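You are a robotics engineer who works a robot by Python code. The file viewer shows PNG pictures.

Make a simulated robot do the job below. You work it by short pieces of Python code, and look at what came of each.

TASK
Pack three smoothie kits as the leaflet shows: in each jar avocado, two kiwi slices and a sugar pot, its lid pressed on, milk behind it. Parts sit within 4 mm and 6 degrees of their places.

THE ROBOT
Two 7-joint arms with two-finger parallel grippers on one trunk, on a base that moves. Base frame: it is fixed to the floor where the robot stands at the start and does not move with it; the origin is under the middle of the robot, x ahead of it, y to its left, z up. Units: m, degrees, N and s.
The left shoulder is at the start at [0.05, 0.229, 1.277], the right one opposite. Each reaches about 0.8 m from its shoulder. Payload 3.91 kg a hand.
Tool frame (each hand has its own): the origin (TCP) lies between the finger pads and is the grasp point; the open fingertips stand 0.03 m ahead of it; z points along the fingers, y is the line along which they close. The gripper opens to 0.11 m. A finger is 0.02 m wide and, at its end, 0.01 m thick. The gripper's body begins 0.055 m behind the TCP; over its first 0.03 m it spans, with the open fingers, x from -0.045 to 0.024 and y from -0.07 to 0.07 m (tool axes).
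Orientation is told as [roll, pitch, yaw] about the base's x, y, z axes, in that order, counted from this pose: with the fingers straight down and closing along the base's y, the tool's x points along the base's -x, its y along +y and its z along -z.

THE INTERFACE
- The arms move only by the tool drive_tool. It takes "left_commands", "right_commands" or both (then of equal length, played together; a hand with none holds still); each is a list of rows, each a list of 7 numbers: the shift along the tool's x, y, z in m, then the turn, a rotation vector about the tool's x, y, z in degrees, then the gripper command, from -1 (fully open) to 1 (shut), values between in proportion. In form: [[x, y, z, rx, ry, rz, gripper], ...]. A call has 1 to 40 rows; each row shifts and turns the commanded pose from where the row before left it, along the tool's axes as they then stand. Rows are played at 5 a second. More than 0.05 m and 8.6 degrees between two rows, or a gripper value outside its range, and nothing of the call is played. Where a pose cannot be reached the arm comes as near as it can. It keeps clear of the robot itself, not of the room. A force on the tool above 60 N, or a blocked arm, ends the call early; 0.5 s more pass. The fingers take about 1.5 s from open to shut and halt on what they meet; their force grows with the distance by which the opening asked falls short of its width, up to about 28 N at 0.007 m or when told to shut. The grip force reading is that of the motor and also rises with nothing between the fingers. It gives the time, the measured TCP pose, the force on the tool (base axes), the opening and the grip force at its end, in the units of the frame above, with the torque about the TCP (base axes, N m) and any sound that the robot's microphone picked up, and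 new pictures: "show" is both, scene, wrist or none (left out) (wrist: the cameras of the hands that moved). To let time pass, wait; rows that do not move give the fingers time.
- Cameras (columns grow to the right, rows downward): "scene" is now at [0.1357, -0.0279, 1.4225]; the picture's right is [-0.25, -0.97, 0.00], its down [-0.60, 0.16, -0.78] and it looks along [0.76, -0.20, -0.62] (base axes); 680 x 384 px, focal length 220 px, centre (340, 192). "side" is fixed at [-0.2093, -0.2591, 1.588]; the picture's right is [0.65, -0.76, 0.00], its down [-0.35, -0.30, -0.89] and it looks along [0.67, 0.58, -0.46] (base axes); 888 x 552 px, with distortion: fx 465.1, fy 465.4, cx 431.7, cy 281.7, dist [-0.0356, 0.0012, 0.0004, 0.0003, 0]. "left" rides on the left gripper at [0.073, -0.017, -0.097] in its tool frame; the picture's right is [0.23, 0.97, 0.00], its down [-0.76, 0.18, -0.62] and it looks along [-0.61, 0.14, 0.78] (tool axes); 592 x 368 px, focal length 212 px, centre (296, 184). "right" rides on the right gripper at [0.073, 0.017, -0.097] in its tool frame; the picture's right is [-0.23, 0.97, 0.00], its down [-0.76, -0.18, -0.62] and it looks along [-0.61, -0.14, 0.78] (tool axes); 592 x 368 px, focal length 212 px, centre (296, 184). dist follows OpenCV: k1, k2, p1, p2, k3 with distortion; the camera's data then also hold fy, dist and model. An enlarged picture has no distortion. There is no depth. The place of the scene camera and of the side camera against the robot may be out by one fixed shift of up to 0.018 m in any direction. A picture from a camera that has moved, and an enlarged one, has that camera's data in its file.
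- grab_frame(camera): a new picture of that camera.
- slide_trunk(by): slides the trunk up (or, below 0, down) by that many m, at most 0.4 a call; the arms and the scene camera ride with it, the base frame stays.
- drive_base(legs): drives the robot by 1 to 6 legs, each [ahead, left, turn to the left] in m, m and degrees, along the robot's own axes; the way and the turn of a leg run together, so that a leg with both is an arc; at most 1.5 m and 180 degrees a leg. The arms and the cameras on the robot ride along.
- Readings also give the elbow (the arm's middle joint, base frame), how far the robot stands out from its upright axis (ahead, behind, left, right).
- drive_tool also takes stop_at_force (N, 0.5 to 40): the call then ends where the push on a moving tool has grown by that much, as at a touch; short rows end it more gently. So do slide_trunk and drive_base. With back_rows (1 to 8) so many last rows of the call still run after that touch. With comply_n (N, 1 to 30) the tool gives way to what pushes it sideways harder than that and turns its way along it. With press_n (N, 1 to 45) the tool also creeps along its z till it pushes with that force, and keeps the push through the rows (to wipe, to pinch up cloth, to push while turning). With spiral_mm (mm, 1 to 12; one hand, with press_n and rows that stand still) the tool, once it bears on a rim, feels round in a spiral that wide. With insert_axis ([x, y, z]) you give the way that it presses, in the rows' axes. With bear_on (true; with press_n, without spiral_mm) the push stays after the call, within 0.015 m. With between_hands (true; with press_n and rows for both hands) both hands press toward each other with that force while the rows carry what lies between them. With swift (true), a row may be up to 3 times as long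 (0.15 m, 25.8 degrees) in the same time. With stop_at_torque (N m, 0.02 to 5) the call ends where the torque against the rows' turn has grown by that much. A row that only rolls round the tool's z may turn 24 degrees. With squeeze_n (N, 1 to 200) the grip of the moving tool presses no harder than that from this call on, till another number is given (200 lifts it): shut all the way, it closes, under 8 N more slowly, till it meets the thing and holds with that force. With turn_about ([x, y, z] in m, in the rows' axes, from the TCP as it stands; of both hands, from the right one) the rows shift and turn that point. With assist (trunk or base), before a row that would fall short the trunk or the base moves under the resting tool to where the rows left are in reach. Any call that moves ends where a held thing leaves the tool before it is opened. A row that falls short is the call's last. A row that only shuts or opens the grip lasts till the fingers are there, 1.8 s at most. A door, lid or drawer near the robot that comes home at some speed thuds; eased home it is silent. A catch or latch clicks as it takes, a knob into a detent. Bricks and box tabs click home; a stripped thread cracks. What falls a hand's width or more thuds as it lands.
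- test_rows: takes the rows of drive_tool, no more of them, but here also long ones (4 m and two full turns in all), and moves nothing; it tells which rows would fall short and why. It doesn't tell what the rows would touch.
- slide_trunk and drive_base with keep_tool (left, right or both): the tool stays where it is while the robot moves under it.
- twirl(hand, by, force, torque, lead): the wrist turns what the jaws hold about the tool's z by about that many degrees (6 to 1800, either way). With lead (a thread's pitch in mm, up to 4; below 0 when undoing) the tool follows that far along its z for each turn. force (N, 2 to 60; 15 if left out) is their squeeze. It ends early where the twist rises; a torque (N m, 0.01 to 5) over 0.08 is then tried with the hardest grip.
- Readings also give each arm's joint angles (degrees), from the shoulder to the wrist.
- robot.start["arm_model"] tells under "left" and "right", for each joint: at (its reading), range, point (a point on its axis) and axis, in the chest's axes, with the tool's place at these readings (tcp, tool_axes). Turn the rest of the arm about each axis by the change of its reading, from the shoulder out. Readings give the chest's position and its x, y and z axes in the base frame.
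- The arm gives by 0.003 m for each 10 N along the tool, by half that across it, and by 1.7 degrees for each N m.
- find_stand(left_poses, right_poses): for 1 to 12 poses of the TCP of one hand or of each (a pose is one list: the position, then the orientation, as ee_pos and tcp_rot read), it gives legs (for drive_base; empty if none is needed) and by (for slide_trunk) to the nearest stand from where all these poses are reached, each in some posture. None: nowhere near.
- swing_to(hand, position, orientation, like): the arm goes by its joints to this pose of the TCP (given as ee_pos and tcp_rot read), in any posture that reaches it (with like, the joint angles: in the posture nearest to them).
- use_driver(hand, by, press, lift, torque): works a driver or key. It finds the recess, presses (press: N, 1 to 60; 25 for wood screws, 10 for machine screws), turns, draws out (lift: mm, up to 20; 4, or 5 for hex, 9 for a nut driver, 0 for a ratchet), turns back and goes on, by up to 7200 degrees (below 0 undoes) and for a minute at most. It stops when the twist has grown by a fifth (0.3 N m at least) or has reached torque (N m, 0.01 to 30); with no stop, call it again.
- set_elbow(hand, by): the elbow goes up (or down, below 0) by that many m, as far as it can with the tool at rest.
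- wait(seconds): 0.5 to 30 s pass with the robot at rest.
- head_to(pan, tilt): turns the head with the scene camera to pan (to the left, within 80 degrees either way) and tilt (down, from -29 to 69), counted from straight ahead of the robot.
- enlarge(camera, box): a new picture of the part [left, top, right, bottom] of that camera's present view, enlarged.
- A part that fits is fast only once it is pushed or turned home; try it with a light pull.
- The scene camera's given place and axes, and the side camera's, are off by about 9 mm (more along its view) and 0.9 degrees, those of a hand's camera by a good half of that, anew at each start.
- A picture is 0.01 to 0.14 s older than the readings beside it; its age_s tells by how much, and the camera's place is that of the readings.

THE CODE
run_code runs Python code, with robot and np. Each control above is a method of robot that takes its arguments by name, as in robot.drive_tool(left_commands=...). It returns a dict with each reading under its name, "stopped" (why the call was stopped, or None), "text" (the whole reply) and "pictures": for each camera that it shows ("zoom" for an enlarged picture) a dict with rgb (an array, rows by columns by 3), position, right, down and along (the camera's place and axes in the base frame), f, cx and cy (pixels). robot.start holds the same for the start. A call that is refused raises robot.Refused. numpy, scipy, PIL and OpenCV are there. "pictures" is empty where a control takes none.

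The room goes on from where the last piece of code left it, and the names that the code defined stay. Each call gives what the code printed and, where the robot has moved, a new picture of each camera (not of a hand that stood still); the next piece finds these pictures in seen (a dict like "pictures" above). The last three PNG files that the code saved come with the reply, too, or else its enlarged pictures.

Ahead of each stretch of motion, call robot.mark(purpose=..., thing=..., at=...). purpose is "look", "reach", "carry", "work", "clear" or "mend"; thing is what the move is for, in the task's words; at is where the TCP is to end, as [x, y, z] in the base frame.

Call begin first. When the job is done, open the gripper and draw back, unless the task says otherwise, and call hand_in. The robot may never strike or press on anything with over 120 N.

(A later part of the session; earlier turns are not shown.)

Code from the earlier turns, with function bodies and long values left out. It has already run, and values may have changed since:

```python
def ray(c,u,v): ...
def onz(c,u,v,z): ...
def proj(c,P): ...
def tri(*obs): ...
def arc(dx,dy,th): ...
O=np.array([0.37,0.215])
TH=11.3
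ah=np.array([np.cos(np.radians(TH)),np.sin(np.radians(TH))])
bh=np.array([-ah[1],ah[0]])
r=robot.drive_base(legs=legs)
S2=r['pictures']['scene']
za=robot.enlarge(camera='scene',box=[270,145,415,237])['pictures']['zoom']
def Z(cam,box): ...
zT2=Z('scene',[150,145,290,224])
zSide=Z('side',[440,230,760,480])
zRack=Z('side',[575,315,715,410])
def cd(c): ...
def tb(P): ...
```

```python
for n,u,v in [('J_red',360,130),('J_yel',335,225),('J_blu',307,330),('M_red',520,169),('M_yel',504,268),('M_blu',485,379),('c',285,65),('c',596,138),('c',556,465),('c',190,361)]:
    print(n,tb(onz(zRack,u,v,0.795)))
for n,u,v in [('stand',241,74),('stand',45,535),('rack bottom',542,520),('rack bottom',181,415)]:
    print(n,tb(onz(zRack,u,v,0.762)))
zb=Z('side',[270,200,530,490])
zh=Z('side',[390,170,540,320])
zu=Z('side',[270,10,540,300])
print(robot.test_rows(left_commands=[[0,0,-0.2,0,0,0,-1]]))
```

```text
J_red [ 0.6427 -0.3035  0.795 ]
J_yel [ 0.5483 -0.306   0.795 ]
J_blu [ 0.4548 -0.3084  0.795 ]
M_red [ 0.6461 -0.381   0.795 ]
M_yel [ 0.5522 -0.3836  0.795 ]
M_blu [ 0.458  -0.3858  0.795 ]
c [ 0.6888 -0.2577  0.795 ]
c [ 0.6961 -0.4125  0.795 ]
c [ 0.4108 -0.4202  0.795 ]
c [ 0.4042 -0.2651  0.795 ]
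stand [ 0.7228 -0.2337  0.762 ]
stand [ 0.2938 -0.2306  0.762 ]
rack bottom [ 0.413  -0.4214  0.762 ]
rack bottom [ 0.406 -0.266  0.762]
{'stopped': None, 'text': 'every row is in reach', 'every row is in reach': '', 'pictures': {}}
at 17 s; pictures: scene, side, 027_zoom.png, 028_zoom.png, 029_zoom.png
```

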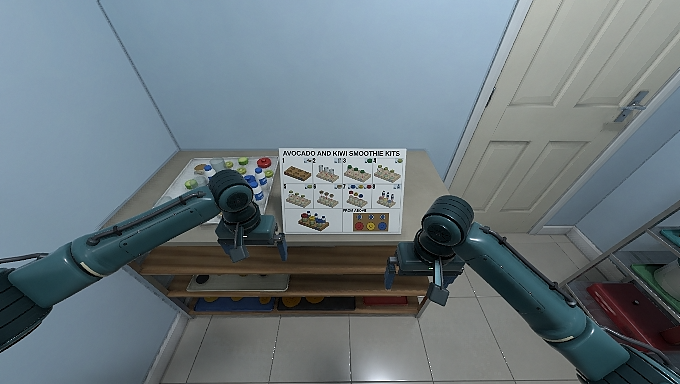

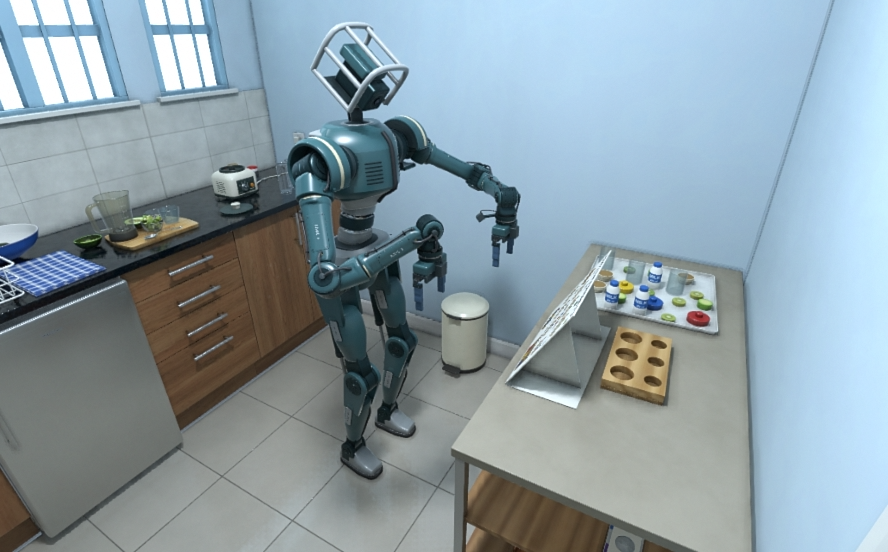

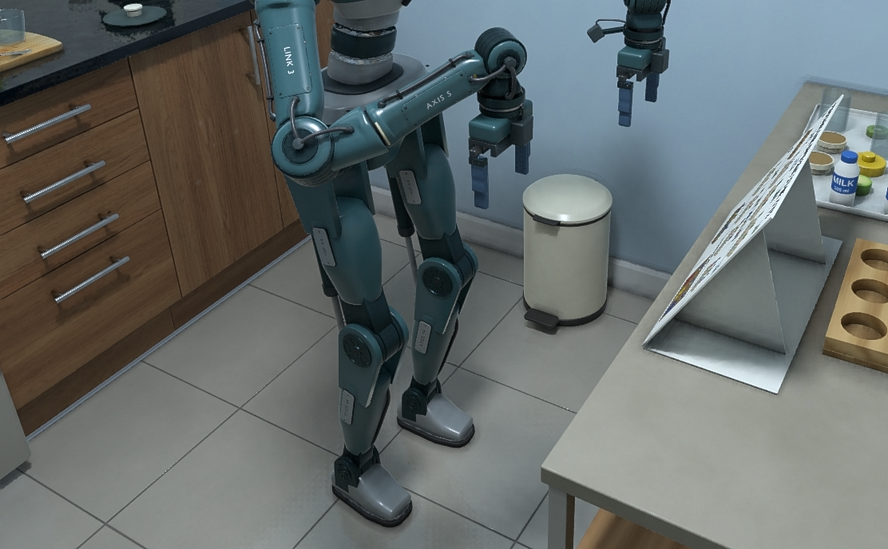

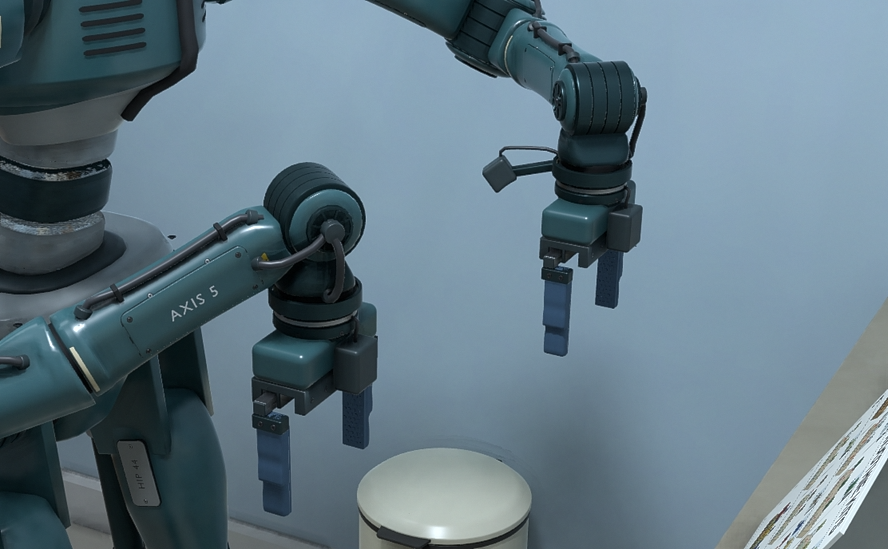

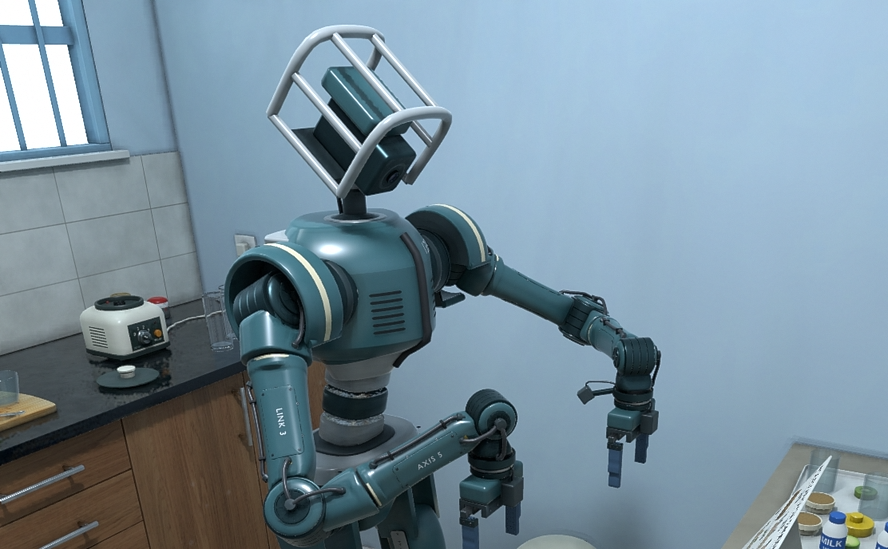

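```python
from scipy.spatial.transform import Rotation as Rot
st=r
def tob(P,st):
    x,y,h=st['robot x, y, heading']; c,s=np.cos(np.radians(h)),np.sin(np.radians(h))
    d=np.array(P)[:2]-[x,y]; return np.array([c*d[0]+s*d[1],-s*d[0]+c*d[1],P[2]]).round(3)
for n,u,v,z in [('R toe',402,524,0),('R toe2',411,508,0),('R heel',334,495,0),('L toe',466,446,0),('L toe2',474,432,0),('L heel',399,425,0),('bin pedal',548,330,0.02),('bin base',565,326,0),('bin base r',606,308,0),('bin base l',525,305,0)]:
    P=onz(zb,u,v,z); print(n,tob(P,st),tb(P))
def onplane(c,u,v,p0,n):
    o,d=ray(c,u,v); return o+d*((np.array(p0)-o)@n)/(d@n)
h=np.radians(-79.6); fw=np.array([np.cos(h),np.sin(h),0]); lf=np.array([-np.sin(h),np.cos(h),0]); c0=np.array([0.7461,0.9175,0])
for n,u,v,y in [('R knee front',408,330,-0.1),('L knee front',477,262,0.1),('R thigh',380,240,-0.11),('L thigh',455,185,0.11),('pelvis',430,75,0.05),('R knee axis',360,346,-0.17)]:
    print(n,tob(onplane(zb,u,v,c0+y*lf,lf),st))
print('chest',tob(onplane(zu,433,310,c0,lf),st))
# fingertip check of the side camera
def Rtool(rpy): return Rot.from_euler('xyz',rpy,degrees=True).as_matrix()@np.diag([-1,1,-1])
for hand in ('left','right'):
    R=Rtool(st[hand+'_tcp_rot']); p=np.array(st[hand+'_ee_pos'])
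    for sy in (-1,1):
        print(hand,sy,[proj(zh,p+R@[sx*0.01,sy*yy,0.03]).round(1) for sx in (-1,1) for yy in (0.055,0.065)])
AM=robot.start['arm_model']
def fk(hand,q,all=False):
    m=AM[hand]; R=np.eye(3); t=np.zeros(3); pts=[]; axs=[]
    for i in range(7):
        p=R@np.array(m['point'][i])+t; a=R@np.array(m['axis'][i]); a/=np.linalg.norm(a)
        pts.append(p); axs.append(a)
        Ri=Rot.from_rotvec(a*np.radians(q[i]-m['at'][i])).as_matrix()
        R=Ri@R; t=Ri@(t-p)+p
    P=R@np.array(m['tcp'])+t; RT=R@np.array(m['tool_axes']).T
    return (P,RT,np.array(pts),np.array(axs)) if all else (P,RT)
for q4 in (2,10,20,30,45,60,90):
    P,RT,pts,axs=fk('left',[0,0,0,q4,0,0,0],True); print(q4,np.linalg.norm(pts[5]-pts[1]).round(4),pts[3].round(3),pts[5].round(3),P.round(3))
print(RT.round(2))
```

```text
R toe [ 0.129 -0.136  0.   ] [0.3686 0.4886 0.    ]
R toe2 [ 0.121 -0.091  0.   ] [0.4131 0.4959 0.    ]
R heel [-0.05 -0.15  0.  ] [0.3569 0.6672 0.    ]
L toe [ 0.128  0.123 -0.   ] [ 0.6272  0.4855 -0.    ]
L toe2 [0.12  0.171 0.   ] [0.6752 0.4923 0.    ]
L heel [-0.052  0.096  0.   ] [0.6037 0.6654 0.    ]
bin pedal [0.105 0.584 0.02 ] [1.0892 0.5012 0.02  ]
bin base [0.127 0.647 0.   ] [1.1514 0.478  0.    ]
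bin base r [0.193 0.782 0.   ] [1.2858 0.4097 0.    ]
bin base l [-0.019  0.674  0.   ] [1.1808 0.6238 0.    ]
R knee front [ 0.151 -0.1    0.515]
L knee front [0.183 0.1   0.565]
R thigh [ 0.108 -0.11   0.711]
L thigh [0.127 0.11  0.725]
pelvis [0.12  0.05  0.982]
R knee axis [ 0.089 -0.17   0.5  ]
chest [0.19  0.    1.235]
left -1 [array([547.7, 349.1]), array([543.1, 353.3]), array([527.3, 344.3]), array([522.7, 348.4])]
left 1 [array([594.5, 306. ]), array([598.5, 302.3]), array([574.9, 301.7]), array([579., 298.])]
right -1 [array([268.5, 505. ]), array([261.5, 510.9]), array([246.2, 498.2]), array([239., 504.])]
right 1 [array([341.3, 444.6]), array([347.5, 439.4]), array([319.8, 438.6]), array([326.1, 433.5])]
2 0.6105 [ 0.07   0.229 -0.31 ] [ 0.061  0.229 -0.61 ] [ 0.067  0.229 -0.8  ]
10 0.6111 [ 0.07   0.229 -0.31 ] [ 0.103  0.229 -0.609] [ 0.136  0.229 -0.796]
20 0.6076 [ 0.07   0.229 -0.31 ] [ 0.154  0.229 -0.599] [ 0.219  0.229 -0.777]
30 0.5995 [ 0.07   0.229 -0.31 ] [ 0.203  0.229 -0.58 ] [ 0.298  0.229 -0.744]
45 0.5788 [ 0.07   0.229 -0.31 ] [ 0.268  0.229 -0.536] [ 0.402  0.229 -0.67 ]
60 0.5482 [ 0.07   0.229 -0.31 ] [ 0.32   0.229 -0.477] [ 0.484  0.229 -0.572]
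90 0.4596 [ 0.07   0.229 -0.31 ] [ 0.37   0.229 -0.33 ] [ 0.56   0.229 -0.33 ]
[[ 0.  0.  1.]
 [-0.  1. -0.]
 [-1. -0.  0.]]
at 17 s; pictures: none, as the robot has not moved
```

```python
zA=Z('side',[655,262,729,330])
zB=Z('side',[590,252,664,320])
zC=Z('scene',[205,150,280,192])
for z in (zA,zB,zC): print(z['rgb'].shape,z['f'])
```

```text
(549, 888, 3) 3701.5
(549, 888, 3) 3729.6
(384, 680, 3) 1996.9
at 17 s; pictures: 032_zoom.png, 033_zoom.png, 034_zoom.png
```

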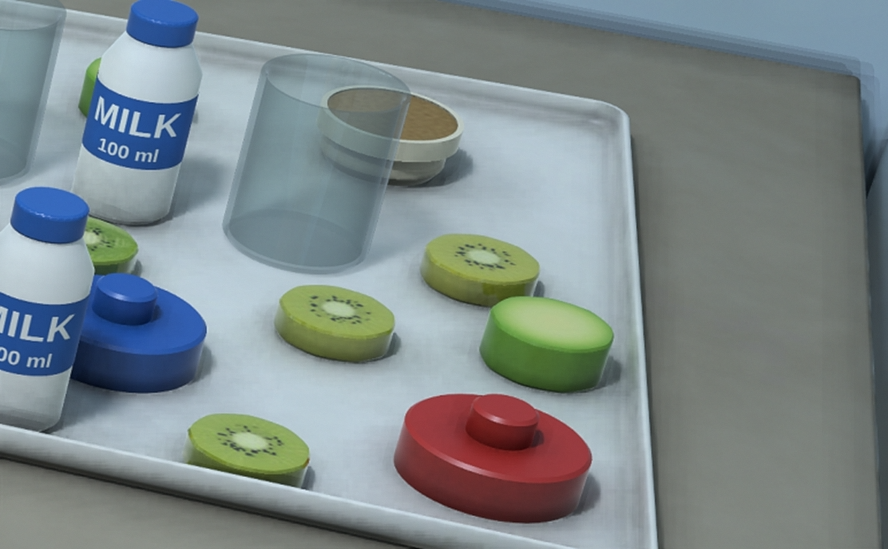

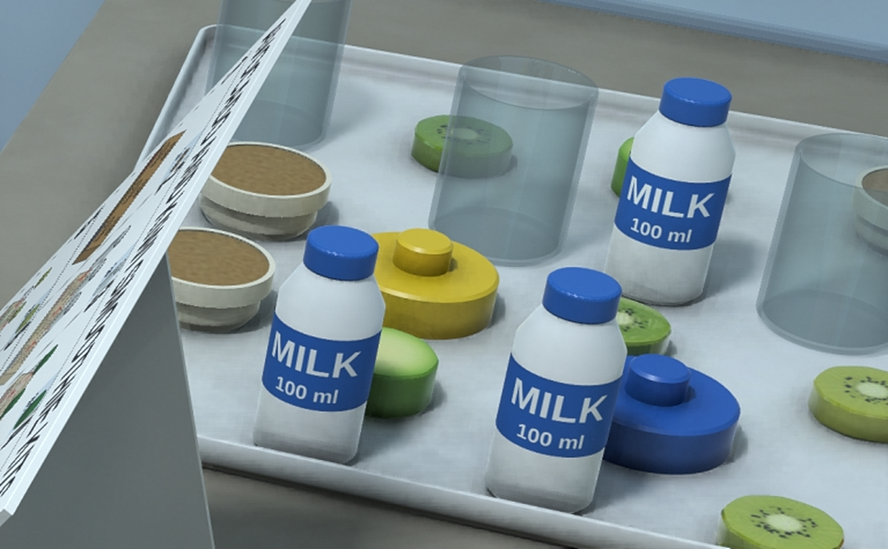

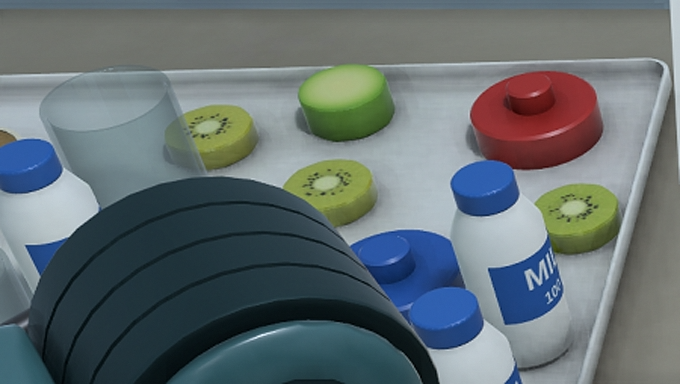

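```python
from scipy.optimize import least_squares
def circ(c,pts,z):
    P=np.array([onz(c,u,v,z)[:2] for u,v in pts])
    A=np.c_[2*P,np.ones(len(P))]; s=np.linalg.lstsq(A,(P**2).sum(1),rcond=None)[0]
    R=np.sqrt(s[2]+s[0]**2+s[1]**2); return np.array([s[0],s[1],z]),R
def circ_lr(c,l,r_,z):
    a=onz(c,*l,z); b=onz(c,*r_,z); return (a+b)/2,np.linalg.norm(a-b)
def height(c,P,u,v):
    o,d=ray(c,u,v); t=((P[:2]-o[:2])@d[:2])/(d[:2]@d[:2]); return (o+t*d)[2]
ZT=0.763
def part(n,c,lb,rb,lt,rt,z0=ZT):
    P,D=circ_lr(c,lb,rb,z0); zt=height(c,P,(lt[0]+rt[0])/2,(lt[1]+rt[1])/2); P2,D2=circ_lr(c,lt,rt,zt)
    print(n,tb(P),'D',round(D,4),round(D2,4),'H',round(zt-z0,4))
part('jar',zA,(223,225),(366,245),(261,71),(412,94))
part('kiwi',zA,(275,318),(392,340),(279,301),(396,322))
part('avo',zA,(481,345),(604,368),(490,312),(614,335))
part('lid',zA,(395,458),(582,490),(404,421),(592,455))
part('pot',zB,(212,205),(303,217),(208,167),(331,183))
part('milk',zB,(486,480),(596,494),(548,279),(621,289))
print('knob',circ_lr(zA,(471,408),(539,418),0.797))
for n,l,r_ in [('J',(237,316),(377,344)),('M',(433,369),(538,390))]: print(n,circ_lr(zRack,l,r_,0.795)[1])
print(circ(zRack,[(237,316),(377,344),(290,289),(325,372),(260,349),(355,310)],0.795))
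print(circ(zRack,[(433,369),(538,390),(472,348),(500,411),(450,396),(522,364)],0.795))
for n,c,u,v,z in [('jarA',zB,268,122,0),('jarB',zB,498,232,0),('jarC',zA,295,235,0),('kiwi1',zB,463,133,.01),('kiwi2',zB,622,315,.01),('kiwi3',zA,249,441,.01),('kiwi4',zA,338,311,.01),('kiwi5',zA,483,258,.01),('avo1',zB,385,350,.018),('avo3',zA,551,323,.018),('pot1',zB,269,174,.02),('pot2',zB,210,260,.02),('pot3',zA,392,115,.02),('lidY',zB,426,240,.034),('lidB',zB,660,367,.034),('lidR',zA,505,411,.034),('milk1',zB,343,240,.1),('milk2',zB,584,284,.1),('milk3',zB,698,91,.1),('tray',zA,622,108,.012),('tray',zB,203,28,.012)]:
    print(n,tb(onz(c,u,v,ZT+z)))
```

```text
jar [ 1.0969 -0.393   0.763 ] D 0.0606 0.062 H 0.079
kiwi [ 1.0099 -0.4157  0.763 ] D 0.0469 0.0468 H 0.0088
avo [ 1.0286 -0.4972  0.763 ] D 0.0477 0.0479 H 0.0166
lid [ 0.9094 -0.4811  0.763 ] D 0.0694 0.0692 H 0.0173
pot [ 1.0767 -0.1423  0.763 ] D 0.042 0.0564 H 0.02
milk [ 0.87   -0.3002  0.763 ] D 0.0437 0.028 H 0.0973
knob (array([ 1.34671949, -0.07892113,  0.797     ]), np.float64(0.025014023770665965))
J 0.06208544934947736
M 0.04454453263327615
(array([0.87698125, 0.00189881, 0.795     ]), np.float64(0.031083948717433033))
(array([ 0.89477055, -0.07364073,  0.795     ]), np.float64(0.022957684585379688))
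jarA [ 1.1824 -0.1265  0.763 ]
jarB [ 1.1109 -0.2476  0.763 ]
jarC [ 1.0971 -0.3934  0.763 ]
kiwi1 [ 1.1951 -0.2167  0.773 ]
kiwi2 [ 1.0301 -0.3108  0.773 ]
kiwi3 [ 0.8699 -0.3919  0.773 ]
kiwi4 [ 1.0082 -0.4155  0.773 ]
kiwi5 [ 1.0939 -0.4689  0.773 ]
avo1 [ 0.9269 -0.224   0.781 ]
avo3 [ 1.0259 -0.4963  0.781 ]
pot1 [ 1.078  -0.1442  0.783 ]
pot2 [ 0.9723 -0.1386  0.783 ]
pot3 [ 1.2101 -0.4224  0.783 ]
lidY [ 1.0131 -0.2243  0.797 ]
lidB [ 0.9382 -0.3323  0.797 ]
lidR [ 0.902  -0.4796  0.797 ]
milk1 [ 0.8562 -0.2046  0.863 ]
milk2 [ 0.8642 -0.2982  0.863 ]
milk3 [ 1.0894 -0.3176  0.863 ]
tray [ 1.2925 -0.5204  0.775 ]
tray [ 1.2573 -0.0765  0.775 ]
at 17 s; pictures: none, as the robot has not moved
```

```python
def W(a,b,z): 
    p=O+a*ah+b*bh; return np.array([p[0],p[1],z])
def endpose(st,legs):
    x,y,h=st['robot x, y, heading']
    for a,l,t in legs:
        tr=np.radians(t)
        V=np.eye(2) if abs(tr)<1e-6 else np.array([[np.sin(tr),-(1-np.cos(tr))],[1-np.cos(tr),np.sin(tr)]])/tr
        d=V@[a,l]; c,s=np.cos(np.radians(h)),np.sin(np.radians(h))
        x+=c*d[0]-s*d[1]; y+=s*d[0]+c*d[1]; h+=t
    return tb([x,y,0])[:2],h
for poses in ([(1.01,-0.493,0.795)],[(0.445,-0.307,0.85)],[(1.01,-0.493,0.795),(0.445,-0.307,0.85)],[(1.01,-0.493,0.795),(0.445,-0.385,0.87),(1.195,-0.42,0.8)],[(0.7,-0.8,0.85)]):
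    q=robot.find_stand(left_poses=[[*W(*p),0,0,-110] for p in poses])
    print(q['text'])
    if q.get('legs'): print(endpose(st,q['legs']))
```

```text
legs: None
by: None
legs: [[0.3, -0.15, 0.0], [0.0, 0.0, -30.0]]
by: -0.1
(array([0.3518, 0.3176]), -109.6)
legs: None
by: None
legs: None
by: None
legs: None
by: None
at 17 s; pictures: scene, side
```

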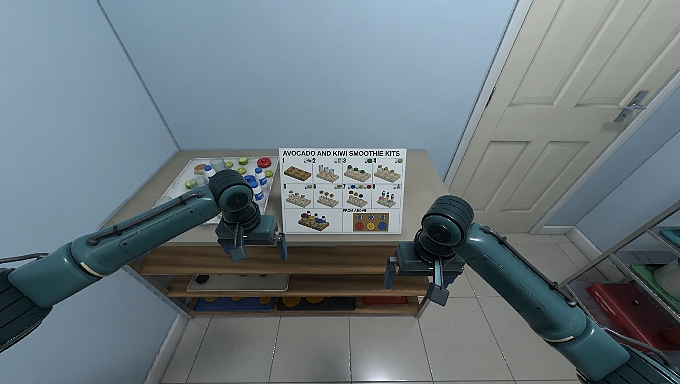

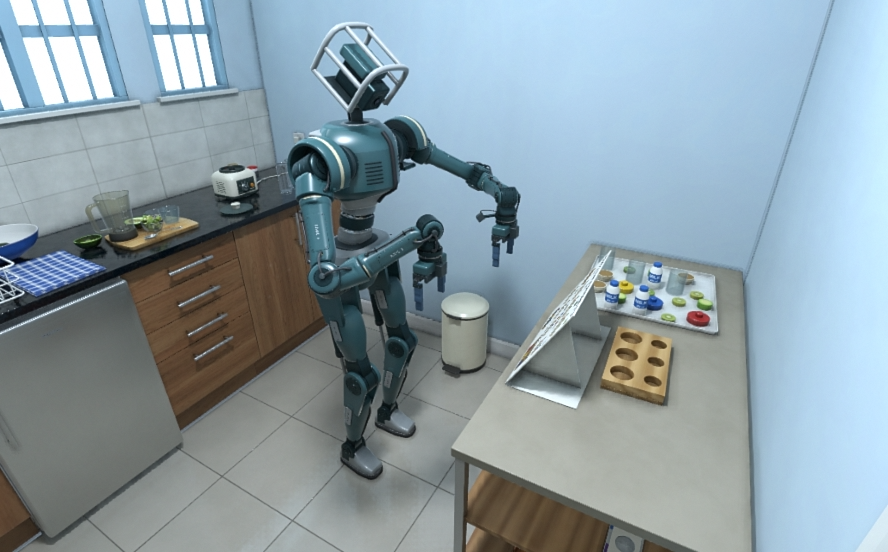

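```python
for p in [(0.55,-0.2,1.0),(0.55,-0.3,1.0),(0.55,-0.35,1.0),(0.55,-0.4,1.0),(0.55,-0.45,1.0),(0.55,-0.5,1.0),(0.55,-0.55,1.0),(0.55,-0.6,1.0),(-0.2,0.3,1.0),(-0.4,0.3,1.0),(-0.6,0.3,1.0),(-0.8,0.3,1.0),(1.0,-0.2,0.8),(1.0,-0.3,0.8),(1.0,-0.4,0.8)]:
    q=robot.find_stand(left_poses=[[*W(*p),0,0,-110]])
    print(p,q['legs'],q['by'],endpose(st,q['legs']) if q.get('legs') else '')
```

```text
(0.55, -0.2, 1.0) [[0.3, -0.075, 0.0]] 0.0 (array([0.4268, 0.3164]), -79.6)
(0.55, -0.3, 1.0) [[0.3, 0.0, 0.0], [0.0, 0.0, -30.0]] 0.0 (array([0.5017, 0.3152]), -109.6)
(0.55, -0.35, 1.0) [[0.3, 0.0, 0.0], [0.0, 0.0, -60.0]] 0.0 (array([0.5017, 0.3152]), -139.6)
(0.55, -0.4, 1.0) [[0.3, 0.0, 0.0], [0.0, 0.0, -60.0]] -0.1 (array([0.5017, 0.3152]), -139.6)
(0.55, -0.45, 1.0) [[0.3, 0.0, 0.0], [0.0, 0.0, -60.0]] -0.1 (array([0.5017, 0.3152]), -139.6)
(0.55, -0.5, 1.0) None None 
(0.55, -0.55, 1.0) None None 
(0.55, -0.6, 1.0) None None 
(-0.2, 0.3, 1.0) [[0.075, -0.525, 0.0]] 0.0 (array([-0.0197,  0.5484]), -79.6)
(-0.4, 0.3, 1.0) [[0.075, -0.75, 0.0]] 0.0 (array([-0.2446,  0.552 ]), -79.6)
(-0.6, 0.3, 1.0) [[0.075, -0.9, 0.0]] -0.1 (array([-0.3946,  0.5543]), -79.6)
(-0.8, 0.3, 1.0) [[0.15, -1.05, 0.0], [0.0, 0.0, -15.0]] 0.0 (array([-0.5458,  0.4817]), -94.6)
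(1.0, -0.2, 0.8) [[0.3, 0.15, 0.0]] -0.2 (array([0.6517, 0.3129]), -79.6)
(1.0, -0.3, 0.8) [[0.3, 0.225, 0.0], [0.0, 0.0, -30.0]] -0.2 (array([0.7267, 0.3117]), -109.6)
(1.0, -0.4, 0.8) [[0.3, 0.3, 0.0], [0.0, 0.0, -60.0]] -0.3 (array([0.8017, 0.3105]), -139.6)
at 17 s; pictures: scene, side
```

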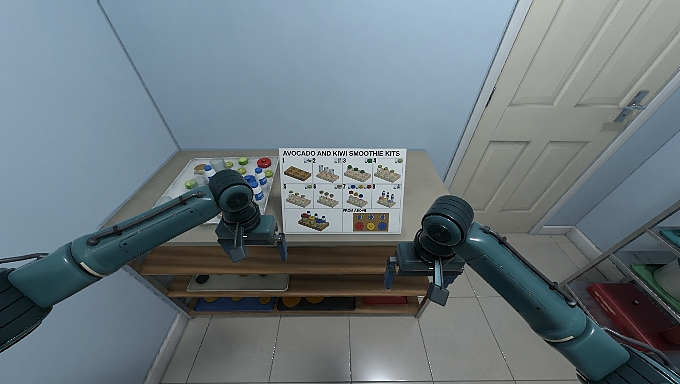

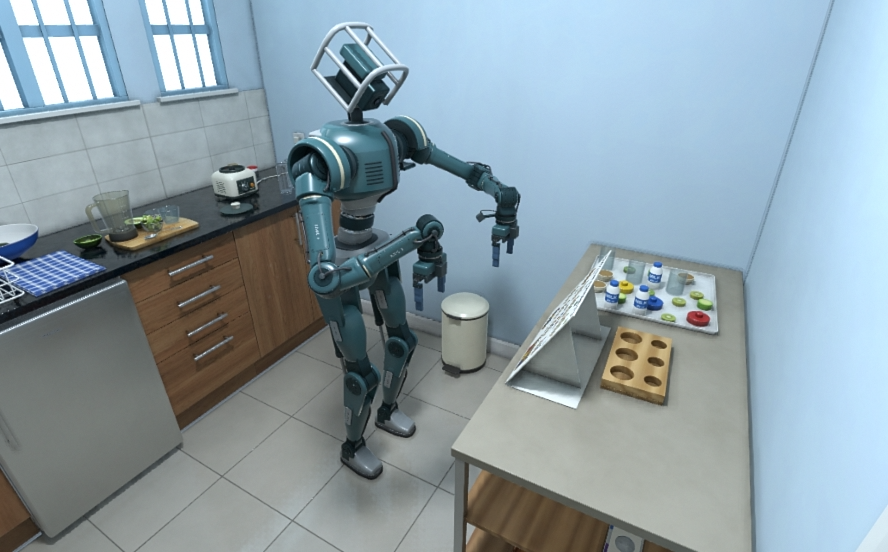

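```python
for p in [(-0.3,-0.5,1.0),(-0.3,-0.6,1.0),(-0.3,-0.7,1.0),(-0.3,-0.8,1.0),(0.0,-0.6,1.0),(1.3,0.5,1.0),(1.5,0.5,1.0),(1.6,0.5,1.0),(1.7,0.5,1.0),(1.8,0.5,1.0),(1.6,0.0,1.0),(1.7,0.0,1.0),(1.6,-0.2,1.0),(1.4,-0.3,1.0),(0.5,1.7,1.0),(0.5,1.9,1.0)]:
    q=robot.find_stand(left_poses=[[*W(*p),0,0,-110]])
    print(p,q['legs'],q['by'],endpose(st,q['legs']) if q.get('legs') else '')
```

```text
(-0.3, -0.5, 1.0) [[0.675, -0.825, 0.0]] 0.0 (array([-0.329 , -0.0468]), -79.6)
(-0.3, -0.6, 1.0) [[0.75, -0.825, 0.0]] 0.0 (array([-0.3302, -0.1218]), -79.6)
(-0.3, -0.7, 1.0) [[0.825, -0.9, 0.0]] 0.0 (array([-0.4064, -0.1956]), -79.6)
(-0.3, -0.8, 1.0) [[0.9, -0.825, 0.0], [0.0, 0.0, -15.0]] 0.0 (array([-0.3326, -0.2717]), -94.6)
(0.0, -0.6, 1.0) [[0.75, -0.825, 0.0]] 0.0 (array([-0.3302, -0.1218]), -79.6)
(1.3, 0.5, 1.0) [[0.0, 0.15, 0.0]] 0.0 (array([0.6564, 0.6128]), -79.6)
(1.5, 0.5, 1.0) [[-0.3, 0.45, 0.0]] 0.0 (array([0.9611, 0.9081]), -79.6)
(1.6, 0.5, 1.0) [[-0.3, 0.45, 0.0], [0.0, 0.0, -15.0]] -0.1 (array([0.9611, 0.9081]), -94.6)
(1.7, 0.5, 1.0) None None 
(1.8, 0.5, 1.0) None None 
(1.6, 0.0, 1.0) None None 
(1.7, 0.0, 1.0) None None 
(1.6, -0.2, 1.0) None None 
(1.4, -0.3, 1.0) None None 
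(0.5, 1.7, 1.0) [[-0.375, -0.075, 0.0], [0.0, 0.0, 90.0]] 0.0 (array([0.4374, 0.9913]), 10.400000000000006)
(0.5, 1.9, 1.0) None None
at 17 s; pictures: scene, side
```

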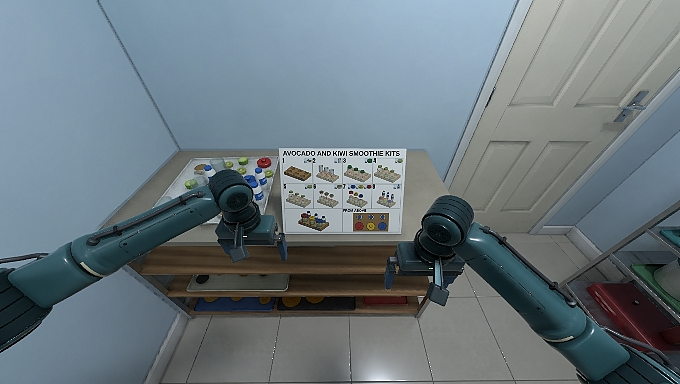

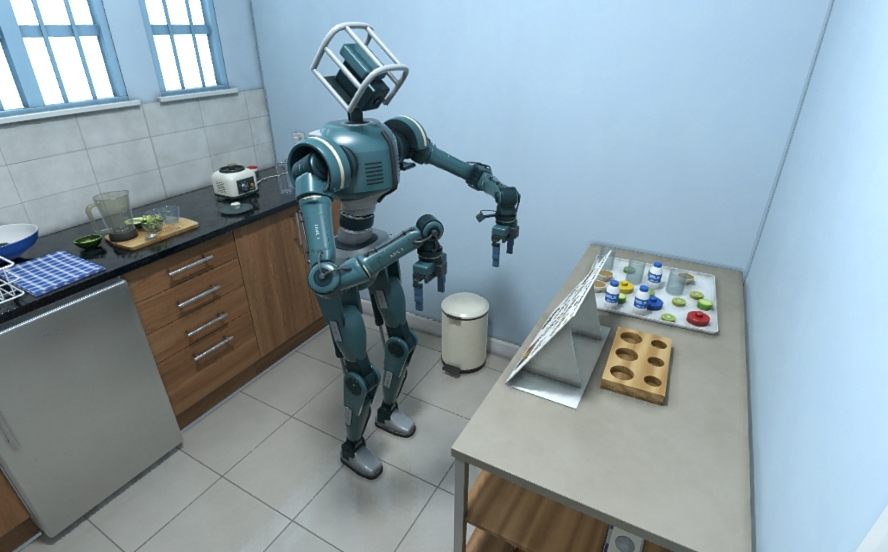

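```python
LIM=np.array(AM['left']['range'])
def rodr(a,t):
    K=np.array([[0,-a[2],a[1]],[a[2],0,-a[0]],[-a[1],a[0],0]]); return np.eye(3)+np.sin(t)*K+(1-np.cos(t))*K@K
_m={h:(np.array(AM[h]['point']),np.array([np.array(a)/np.linalg.norm(a) for a in AM[h]['axis']]),np.array(AM[h]['at']),np.array(AM[h]['tcp']),np.array(AM[h]['tool_axes']).T) for h in AM}
def fk(hand,q,all=False):
    pt,ax,at,tcp,ta=_m[hand]; R=np.eye(3); t=np.zeros(3); pts=[]; axs=[]
    for i in range(7):
        p=R@pt[i]+t; a=R@ax[i]; pts.append(p); axs.append(a)
        Ri=rodr(a,np.radians(q[i]-at[i])); R=Ri@R; t=Ri@(t-p)+p
    return (R@tcp+t,R@ta,np.array(pts),np.array(axs)) if all else (R@tcp+t,R@ta)
def swivel(pts):
    s,e,w=pts[1],pts[3],pts[5]; n=(w-s)/np.linalg.norm(w-s)
    dn=np.array([0,0,-1.])+n[2]*n; dn/=np.linalg.norm(dn); out=np.cross(n,dn)
    v=e-s; return np.degrees(np.arctan2(v@out,v@dn))   # 0 down, 90 out (left), 180 up
def jac(P,pts,axs): return np.vstack([np.cross(axs,P-pts).T,axs.T])
def ik(P,R,q0,sw=None,it=80,hand='left'):
    q=np.array(q0,float)
    for k in range(it):
        p,r_,pts,axs=fk(hand,q,True)
        e=np.r_[P-p,0.3*Rot.from_matrix(R@r_.T).as_rotvec()]
        J=jac(p,pts,axs); J[3:]*=0.3
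        if sw is not None:
            s0=swivel(pts); g=np.zeros(7)
            for i in range(4):
                qq=q.copy(); qq[i]+=0.1; g[i]=((swivel(fk(hand,qq,True)[2])-s0+180)%360-180)/0.1
            J=np.vstack([J,0.05*g]); e=np.r_[e,0.05*np.radians((sw-s0+180)%360-180)]
        if np.linalg.norm(e)<1e-5: break
        dq=J.T@np.linalg.solve(J@J.T+1e-5*np.eye(len(e)),e)
        dq=np.degrees(dq); dq*=min(1,12/np.abs(dq).max())
        q=np.clip(q+dq,LIM[:,0],LIM[:,1])
    return q,float(np.linalg.norm(e[:6]))
def chest_from(a,b,phi,dz):
    return W(a,b,1.277+dz),Rot.from_euler('z',TH-90-phi,degrees=True).as_matrix()
# leaflet as point cloud (table frame)
LF=np.array([W(a,-0.029+(-0.19+0.029)*t,0.765+(1.032-0.765)*t) for a in np.linspace(0.27,0.715,46) for t in np.linspace(0,1,16)]+[W(a,-0.19,z) for a in (0.34,0.65) for z in np.linspace(0.77,1.0,12)])
def segd(Pc,p,q):
    d=q-p; t=np.clip(((Pc-p)@d)/(d@d),0,1); return np.linalg.norm(Pc-p-t[:,None]*d,axis=1).min()
def clear(q,C,RC):
    p,r_,pts,axs=fk('left',q,True); pts=pts@RC.T+C; p=RC@p+C; r_=RC@r_; a6=RC@axs[5]
    d=[segd(LF,pts[1],pts[3])-0.05,np.linalg.norm(LF-pts[3],axis=1).min()-0.065,segd(LF,pts[3],pts[5])-0.042,segd(LF,pts[5]-0.025*a6,pts[5]+0.025*a6)-0.045,segd(LF,pts[5],p-0.1*r_[:,2])-0.045,
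       segd(LF,p+r_@[-0.01,-0.06,-0.08],p+r_@[-0.01,0.06,-0.08])-0.04,np.linalg.norm(LF-(p+r_@[0.08,-0.017,-0.105]),axis=1).min()-0.025]
    return min(d)
print(swivel(fk('left',st['left_joint angles'],True)[2]))
T={'jarA':(1.17,-0.125,.835),'jarC':(1.085,-0.39,.835),'kiwi1':(1.18,-0.215,.795),'kiwi5':(1.08,-0.465,.795),'kiwi6':(0.87,-0.12,.795),'avo3':(1.01,-0.493,.795),'pot3':(1.195,-0.42,.805),'pot2':(0.96,-0.138,.805),'lidR':(0.89,-0.477,.815),'Jred':(0.635,-0.303,.84),'Jyel':(0.54,-0.305,.84),'Jblu':(0.445,-0.307,.84),'Jblu_up':(0.445,-0.307,.92),'Mblu':(0.448,-0.385,.88)}
for stand in [(0.80,0.30,60,-0.15),(0.78,0.30,60,-0.2)]:
    C,RC=chest_from(*stand); print(stand,'shoulder',tb(C+RC@[0.05,0.229,0]))
    for n,t in T.items():
        yaw=TH-180 if n[0] in 'JM' else TH-90
        s=''
        for sw in (45,75,105,135):
            q,e=ik(RC.T@(W(*t)-C),RC.T@Rtool([0,0,yaw]),st['left_joint angles'],sw)
            s+=f" | {sw}: e{e*1000:.0f} c{clear(q,C,RC)*1000:.0f} {q.round().astype(int)}"
        print(n,s)
```

```text
68.1927750096873
(0.8, 0.3, 60, -0.15) shoulder [0.8712 0.0767 1.127 ]
jarA  | 45: e1 c268 [ -44    6   98  112   49 -115  -15] | 75: e22 c268 [-66   6  83 112  69 -94  -1] | 105: e214 c268 [-66  11  75 115  88 -73   5] | 135: e390 c243 [-66  12  76 116 116 -58  -5]
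jarC  | 45: e0 c250 [ -31   50   71   70   46 -104    0] | 75: e0 c265 [-57  56  68  70  71 -89   9] | 105: e193 c266 [-66  60  76  72  97 -74  11] | 135: e410 c268 [-66  52  86  74 128 -64  -4]
kiwi1  | 45: e0 c268 [ -42   20   89   93   44 -106  -14] | 75: e0 c268 [-65  22  76  93  66 -88  -1] | 105: e184 c268 [-66  29  69  96  88 -69   5] | 135: e383 c268 [-66  29  73  98 117 -56  -5]
kiwi5  | 45: e0 c218 [ -7  65  49  32  43 -88 -10] | 75: e0 c230 [-21  72  33  32  72 -81  -5] | 105: e0 c234 [-34  79  16  32 101 -73  -5] | 135: e403 c258 [-66  70  81  47 131 -69 -12]
kiwi6  | 45: e0 c60 [ -39   15   42  141   38 -112   47] | 75: e0 c60 [-59  36  40 141  52 -91  68] | 105: e231 c2 [-66  49  62 144  65 -68  79] | 135: e0 c60 [ 35 113 -90 141  56 -44 103]
avo3  | 45: e0 c190 [ 15  67  25  26  44 -86  -4] | 75: e0 c201 [ 11  73   0  26  72 -80  -1] | 105: e0 c203 [ 20  79 -38  26 102 -73   0] | 135: e0 c199 [  58   81 -105   26  132  -67   -4]
pot3  | 45: e0 c240 [-27  68  72  20  44 -85 -26] | 75: e0 c245 [-40  70  55  20  73 -80 -23] | 105: e0 c247 [-52  74  36  20 103 -75 -23] | 135: e0 c246 [-62  79  16  20 133 -70 -25]
pot2  | 45: e0 c149 [ -40    7   64  136   42 -114   24] | 75: e0 c149 [-64  21  57 136  57 -92  43] | 105: e216 c79 [-66  31  66 139  72 -69  52] | 135: e0 c149 [  57  131 -113  136   68  -42   70]
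lidR  | 45: e0 c180 [ 14  60  22  51  44 -96  16] | 75: e0 c202 [  8  72   0  51  71 -85  23] | 105: e0 c208 [ 36  84 -55  51  98 -72  24] | 135: e0 c201 [-61 102  16  51 127 -60  19]
Jred  | 45: e0 c19 [  25   46   -6   91   48 -111  -25] | 75: e0 c19 [ 39  65 -40  91  71 -92 -14] | 105: e0 c19 [  94   71 -113   91   91  -71  -11] | 135: e570 c141 [ 170   48 -147  141  107  -29  -14]
Jyel  | 45: e0 c7 [  44   39  -24   73   46 -106  -23] | 75: e0 c17 [ 61  52 -61  73  72 -90 -13] | 105: e0 c44 [  90   53 -108   73   95  -72  -11] | 135: e10 c44 [ 110   43 -147   73  122  -55  -18]
Jblu  | 45: e0 c-47 [ 63  26 -37  43  45 -96 -27] | 75: e0 c-42 [ 73  32 -70  43  73 -87 -21] | 105: e0 c5 [  86   32 -105   43  100  -75  -20] | 135: e0 c33 [  96   27 -138   43  130  -65  -25]
Jblu_up  | 45: e0 c-44 [  70   28  -38   48   47 -105  -24] | 75: e0 c-5 [ 81  35 -72  48  76 -95 -18] | 105: e0 c25 [  95   35 -108   48  103  -82  -18] | 135: e0 c25 [ 107   28 -141   48  132  -71  -24]
Mblu  | 45: e22 c-10 [ 78  24 -49  19  51 -91 -41] | 75: e16 c-1 [ 82  26 -73  19  74 -87 -38] | 105: e57 c25 [ 84  18 -17   8  18 -85 -47] | 135: e34 c-6 [ 81  26 -74  20  76 -87 -38]
(0.78, 0.3, 60, -0.2) shoulder [0.8512 0.0767 1.077 ]
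jarA  | 45: e35 c236 [ -49   10  104  110   55 -115  -14] | 75: e53 c236 [-66   7  90 111  75 -98  -3] | 105: e237 c236 [-66  10  83 113  96 -78   1] | 135: e399 c236 [-66  10  81 112 124 -63 -10]
jarC  | 45: e0 c222 [ -36   54   79   69   48 -109   -1] | 75: e0 c234 [-65  57  78  69  74 -94   7] | 105: e235 c235 [-66  57  88  70 101 -80   6] | 135: e0 c236 [ 48 118 -93  69 126 -61   1]
kiwi1  | 45: e0 c236 [ -46   23   95   93   48 -112  -14] | 75: e25 c236 [-66  23  83  93  71 -93  -3] | 105: e213 c236 [-66  27  78  95  94 -75   1] | 135: e389 c236 [-66  27  79  95 123 -62 -10]
kiwi5  | 45: e0 c197 [-14  69  57  34  44 -93 -11] | 75: e0 c208 [-36  74  49  34  73 -86  -6] | 105: e0 c212 [-64  80  48  34 102 -77  -6] | 135: e414 c228 [-66  69  88  42 133 -75 -15]
kiwi6  | 45: e33 c60 [ -39   17   54  144   48 -115   47] | 75: e13 c68 [-64  34  55 144  62 -97  65] | 105: e241 c31 [-66  38  77 144  79 -72  68] | 135: e17 c68 [ 38 126 -88 144  69 -43  90]
avo3  | 45: e0 c175 [  9  70  33  31  44 -92  -5] | 75: e0 c187 [ -3  78  15  31  73 -85   0] | 105: e0 c191 [ -4  85 -13  31 102 -77   0] | 135: e0 c186 [-62  94  16  31 132 -70  -4]
pot3  | 45: e0 c213 [-38  73  83  16  45 -88 -29] | 75: e0 c216 [-51  74  66  16  74 -84 -27] | 105: e0 c217 [-65  77  50  16 104 -80 -27] | 135: e324 c221 [-66  74  72  22 134 -82 -29]
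pot2  | 45: e45 c145 [ -41   11   74  138   53 -115   26] | 75: e15 c144 [-66  20  70 138  67 -97  40] | 105: e231 c93 [-66  24  79 140  85 -73  44] | 135: e0 c149 [  52  142 -104  138   82  -42   56]
lidR  | 45: e0 c164 [  11   64   27   55   46 -102   16] | 75: e0 c187 [ -3  77  13  55  73 -90  23] | 105: e299 c219 [-66  77  93  67  99 -79  23] | 135: e0 c184 [-30 104 -14  55 129 -64  18]
Jred  | 45: e14 c22 [  25   50   -2   96   52 -115  -24] | 75: e0 c19 [ 39  70 -35  96  75 -97 -13] | 105: e0 c19 [ 115   74 -129   96   95  -75  -11] | 135: e520 c108 [ 170   49 -147  137  120  -37  -25]
Jyel  | 45: e0 c18 [  46   43  -22   79   50 -113  -21] | 75: e0 c25 [ 64  57 -60  79  75 -95 -12] | 105: e0 c38 [ 100   58 -113   79   98  -76  -11] | 135: e73 c28 [ 122   45 -147   80  124  -58  -18]
Jblu  | 45: e0 c-45 [  63   31  -35   54   47 -105  -24] | 75: e0 c-45 [ 76  39 -70  54  74 -93 -17] | 105: e0 c-10 [  93   39 -107   54  101  -79  -16] | 135: e0 c35 [ 106   31 -142   54  130  -66  -22]
Jblu_up  | 45: e0 c-55 [  72   31  -37   55   50 -112  -22] | 75: e0 c-30 [  85   39  -72   55   78 -100  -16] | 105: e0 c25 [ 103   39 -110   55  105  -86  -16] | 135: e0 c25 [ 116   31 -144   55  133  -74  -23]
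Mblu  | 45: e124 c-6 [  93   18 -147    3  164  -88  -50] | 75: e124 c-6 [  92   18 -147    2  164  -89  -50] | 105: e139 c-19 [  89   16 -147    2  164  -92  -52] | 135: e317 c-38 [  75    6 -147    2  164 -111  -58]
at 17 s; pictures: none, as the robot has not moved
```

```python
T={'jarA':(1.17,-0.125,.835),'jarC':(1.085,-0.39,.835),'kiwi1':(1.18,-0.215,.795),'kiwi4':(0.995,-0.41,.795),'avo2':(1.17,-0.31,.795),'kiwi6':(0.87,-0.12,.795),'pot2':(0.96,-0.138,.805),'lidR':(0.89,-0.477,.815),'Jred':(0.635,-0.303,.84),'Jyel':(0.54,-0.305,.84),'Jblu':(0.445,-0.307,.84),'Jblu_up':(0.445,-0.307,.92),'Mblu':(0.448,-0.385,.88)}
for stand in [(0.76,0.30,60,0),(0.72,0.30,60,0),(0.78,0.30,72,-0.04)]:
    C,RC=chest_from(*stand); print(stand,'shoulder',tb(C+RC@[0.05,0.229,0]))
    for n,t in T.items():
        yaw=TH-180 if n[0] in 'JM' else TH-90
        s=''
        for sw in (30,55,80,105):
            q,e=ik(RC.T@(W(*t)-C),RC.T@Rtool([0,0,yaw]),st['left_joint angles'],sw)
            s+=f" | {sw}: e{e*1000:.0f} c{clear(q,C,RC)*1000:.0f} {q.round().astype(int)}"
        print(n,s)
```

```text
(0.76, 0.3, 60, 0) shoulder [0.8312 0.0767 1.277 ]
jarA  | 30: e0 c289 [-26   5 101  88  25 -97 -38] | 55: e0 c328 [-43   5  84  88  44 -87 -24] | 80: e0 c330 [-60   9  67  88  60 -74 -13] | 105: e94 c304 [-66  17  53  89  75 -58  -5]
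jarC  | 30: e0 c218 [-12  47  70  39  27 -82 -19] | 55: e0 c250 [-24  51  54  39  49 -77 -12] | 80: e0 c272 [-34  57  39  39  72 -70  -8] | 105: e0 c281 [-42  64  23  39  95 -61  -6]
kiwi1  | 30: e0 c276 [-26  21  93  63  25 -86 -35] | 55: e0 c312 [-40  22  76  63  45 -78 -24] | 80: e0 c325 [-53  27  60  63  64 -68 -16] | 105: e0 c329 [-65  35  45  63  83 -55 -11]
kiwi4  | 30: e0 c173 [ -1  45  54  37  27 -77  -9] | 55: e0 c202 [-10  51  37  37  48 -72  -2] | 80: e0 c223 [-16  58  18  37  71 -65   2] | 105: e0 c234 [-18  65  -4  37  94 -57   3]
avo2  | 30: e0 c255 [-22  41  84  37  27 -77 -32] | 55: e0 c280 [-32  42  67  37  48 -72 -25] | 80: e0 c293 [-41  46  50  37  71 -65 -21] | 105: e0 c300 [-49  52  32  37  94 -57 -20]
kiwi6  | 30: e0 c60 [-30  -8  47 117  16 -90  14] | 55: e0 c60 [-43   8  34 117  28 -82  34] | 80: e0 c60 [-54  26  23 117  36 -71  53] | 105: e0 c60 [-62  46  14 117  41 -57  72]
pot2  | 30: e0 c149 [-24  -8  69 111  19 -94  -6] | 55: e0 c149 [-42   2  53 111  33 -85  13] | 80: e0 c149 [-57  16  40 111  43 -72  29] | 105: e37 c130 [-66  32  31 112  50 -57  45]
lidR  | 30: e79 c122 [ 30  59 -63  13 113 -66   1] | 55: e45 c138 [ 36  63 -84  19 129 -60   2] | 80: e7 c117 [ 35  58 -45   8  92 -63  -2] | 105: e19 c145 [ 32  63 -65  19 112 -61   4]
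Jred  | 30: e0 c-18 [ 11  29  10  80  26 -96 -44] | 55: e0 c10 [ 11  44 -10  80  45 -87 -30] | 80: e0 c19 [ 21  59 -37  80  63 -74 -21] | 105: e0 c19 [ 51  67 -84  80  79 -58 -15]
Jyel  | 30: e0 c-37 [ 28  27  -6  63  26 -91 -37] | 55: e0 c-8 [ 32  39 -30  63  47 -83 -27] | 80: e0 c33 [ 45  48 -60  63  67 -72 -19] | 105: e0 c46 [ 64  51 -96  63  87 -59 -16]
Jblu  | 30: e0 c-1 [ 50  19 -20  31  28 -80 -37] | 55: e0 c12 [ 54  25 -45  32  50 -75 -31] | 80: e0 c27 [ 60  28 -72  32  74 -69 -28] | 105: e0 c38 [  68   29 -100   32   97  -62  -27]
Jblu_up  | 30: e0 c20 [ 48  23 -18  50  29 -95 -32] | 55: e0 c25 [ 54  32 -43  50  52 -88 -24] | 80: e0 c25 [ 65  38 -72  50  74 -79 -19] | 105: e0 c25 [  78   38 -103   50   96  -68  -18]
Mblu  | 30: e85 c46 [ 65  19 -46   6  53 -76 -50] | 55: e135 c31 [  66   22 -139    9  149  -74  -47] | 80: e142 c45 [  70   23 -136   14  152  -71  -46] | 105: e28 c78 [ 69  22 -60   8  66 -70 -47]
(0.72, 0.3, 60, 0) shoulder [0.7912 0.0767 1.277 ]
jarA  | 30: e0 c270 [-29  10 104  78  26 -95 -43] | 55: e0 c312 [-45   9  87  78  45 -86 -30] | 80: e0 c320 [-60  12  70  78  63 -73 -21] | 105: e87 c308 [-66  19  55  80  79 -59 -14]
jarC  | 30: e0 c190 [-13  55  72  22  28 -75 -26] | 55: e0 c206 [-20  57  54  22  52 -72 -23] | 80: e0 c219 [-27  61  35  22  75 -68 -20] | 105: e0 c227 [-31  65  14  22 100 -63 -20]
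kiwi1  | 30: e0 c254 [-29  27  97  51  26 -82 -40] | 55: e0 c287 [-40  27  79  51  46 -76 -31] | 80: e0 c302 [-52  31  62  51  67 -67 -25] | 105: e0 c309 [-62  37  45  51  88 -56 -22]
kiwi4  | 30: e0 c144 [ -1  50  57  26  27 -73 -16] | 55: e0 c164 [ -8  54  38  26  50 -69 -11] | 80: e0 c179 [-13  59  17  26  73 -64  -8] | 105: e0 c188 [-14  64  -6  26  97 -58  -8]
avo2  | 30: e21 c232 [-30  53  57  12  63 -66 -38] | 55: e47 c207 [-24  58  22   4  96 -63 -45] | 80: e38 c239 [-34  61 -36  13 160 -57 -40] | 105: e157 c242 [-35  63 -41   8 148 -60 -41]
kiwi6  | 30: e0 c60 [-27 -11  58 115  17 -91   4] | 55: e0 c60 [-43   2  42 115  29 -83  23] | 80: e0 c60 [-56  19  31 115  38 -71  42] | 105: e0 c60 [-66  38  22 115  43 -57  60]
pot2  | 30: e0 c149 [-23  -7  76 108  20 -95 -14] | 55: e0 c149 [-41   0  60 108  35 -85   4] | 80: e0 c149 [-57  12  46 108  46 -72  20] | 105: e49 c124 [-66  27  36 108  54 -56  34]
lidR  | 30: e75 c87 [ 29  55   7   6  48 -70 -10] | 55: e27 c97 [ 29  58 -11   7  64 -67  -7] | 80: e46 c121 [ 21  63 -43  18 101 -66   1] | 105: e74 c99 [ 27  60 -65   6 119 -65  -4]
Jred  | 30: e0 c-24 [  5  28  17  84  26 -97 -48] | 55: e0 c3 [  2  45   0  84  45 -88 -34] | 80: e0 c19 [  8  61 -24  84  61 -74 -23] | 105: e0 c19 [ 38  72 -71  84  77 -58 -17]
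Jyel  | 30: e0 c-38 [ 20  28   1  71  26 -94 -39] | 55: e0 c-14 [ 23  42 -22  71  46 -85 -28] | 80: e0 c32 [ 36  54 -52  71  65 -73 -19] | 105: e0 c46 [ 61  58 -93  71  83 -59 -15]
Jblu  | 30: e0 c-20 [ 39  24 -14  48  27 -86 -36] | 55: e0 c4 [ 44  33 -39  48  49 -80 -28] | 80: e0 c32 [ 54  39 -68  48  70 -71 -22] | 105: e0 c49 [ 67  40 -99  48  92 -61 -21]
Jblu_up  | 30: e0 c3 [  40   27  -12   62   29 -100  -33] | 55: e0 c19 [ 46  38 -37  62  51 -91 -23] | 80: e0 c25 [ 60  46 -68  62  72 -80 -16] | 105: e0 c25 [  78   47 -103   62   93  -67  -15]
Mblu  | 30: e0 c72 [ 65  24 -25   8  34 -73 -51] | 55: e0 c72 [ 66  25 -50   8  58 -72 -50] | 80: e0 c72 [ 68  26 -76   8  83 -71 -49] | 105: e0 c73 [  69   26 -101    8  108  -69  -49]
(0.78, 0.3, 72, -0.04) shoulder [0.8032 0.0668 1.237 ]
jarA  | 30: e0 c266 [ -31    2  116   88   27 -103  -41] | 55: e0 c290 [-47  -3  98  88  47 -92 -27] | 80: e0 c290 [-64  -3  78  88  64 -78 -17] | 105: e146 c271 [-66   2  62  92  79 -63  -9]
jarC  | 30: e0 c203 [-29  42  92  46  28 -89 -20] | 55: e0 c232 [-42  43  78  46  50 -83 -13] | 80: e0 c249 [-55  46  63  46  72 -74  -8] | 105: e7 c256 [-66  51  49  46  95 -64  -6]
kiwi1  | 30: e0 c253 [-33  16 109  66  26 -92 -37] | 55: e0 c279 [-46  14  91  66  47 -83 -26] | 80: e0 c288 [-60  16  73  66  66 -72 -18] | 105: e74 c288 [-66  21  56  67  85 -59 -14]
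kiwi4  | 30: e0 c163 [-19  41  78  49  27 -86 -10] | 55: e0 c202 [-32  44  64  49  48 -79  -2] | 80: e0 c223 [-44  50  50  49  70 -70   4] | 105: e0 c232 [-56  57  36  49  92 -60   6]
avo2  | 30: e0 c233 [-35  34 103  42  27 -83 -34] | 55: e0 c253 [-45  33  86  42  49 -78 -26] | 80: e0 c266 [-56  35  68  42  71 -70 -22] | 105: e0 c272 [-65  40  50  42  94 -61 -20]
kiwi6  | 30: e0 c60 [-27 -18  67 124  18 -98   7] | 55: e0 c60 [-46  -6  51 124  30 -88  28] | 80: e0 c60 [-61   9  39 124  39 -75  46] | 105: e81 c17 [-66  27  31 125  44 -61  64]
pot2  | 30: e0 c149 [ -22  -14   88  117   22 -102  -11] | 55: e0 c149 [-43  -9  70 117  37 -91   8] | 80: e0 c149 [-61   0  55 117  48 -76  24] | 105: e110 c88 [-66  14  44 118  56 -61  38]
lidR  | 30: e0 c100 [ -1  54  56  32  28 -81  -1] | 55: e0 c125 [-10  58  40  32  51 -77   4] | 80: e0 c144 [-17  64  22  32  74 -71   8] | 105: e0 c156 [-20  71   1  32  98 -64   8]
Jred  | 30: e0 c-10 [  -1   30   30   91   27 -104  -44] | 55: e0 c12 [-10  46  17  91  47 -93 -29] | 80: e0 c19 [-15  63   4  91  64 -78 -19] | 105: e0 c19 [ -6  81 -23  91  79 -61 -13]
Jyel  | 30: e0 c-36 [  15   33   13   78   28 -101  -36] | 55: e0 c-15 [ 13  48  -6  78  48 -91 -23] | 80: e0 c30 [ 23  63 -33  78  67 -77 -15] | 105: e0 c46 [ 56  71 -85  78  85 -62 -11]
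Jblu  | 30: e0 c-40 [ 35  32  -4  56  28 -93 -32] | 55: e0 c-29 [ 39  43 -28  56  50 -86 -23] | 80: e0 c15 [ 50  51 -59  56  71 -76 -17] | 105: e0 c48 [ 68  53 -96  56  92 -64 -15]
Jblu_up  | 30: e0 c-26 [  37   35   -3   66   30 -105  -30] | 55: e0 c-7 [ 42  48 -27  66  53 -96 -19] | 80: e0 c25 [ 57  57 -61  66  74 -84 -13] | 105: e0 c25 [  83   59 -104   66   95  -70  -12]
Mblu  | 30: e0 c6 [ 53  36  -9  31  29 -87 -44] | 55: e0 c21 [ 56  42 -36  31  52 -83 -39] | 80: e0 c45 [ 63  46 -65  31  76 -77 -36] | 105: e0 c71 [ 72  47 -96  31 100 -70 -36]
at 17 s; pictures: none, as the robot has not moved
```

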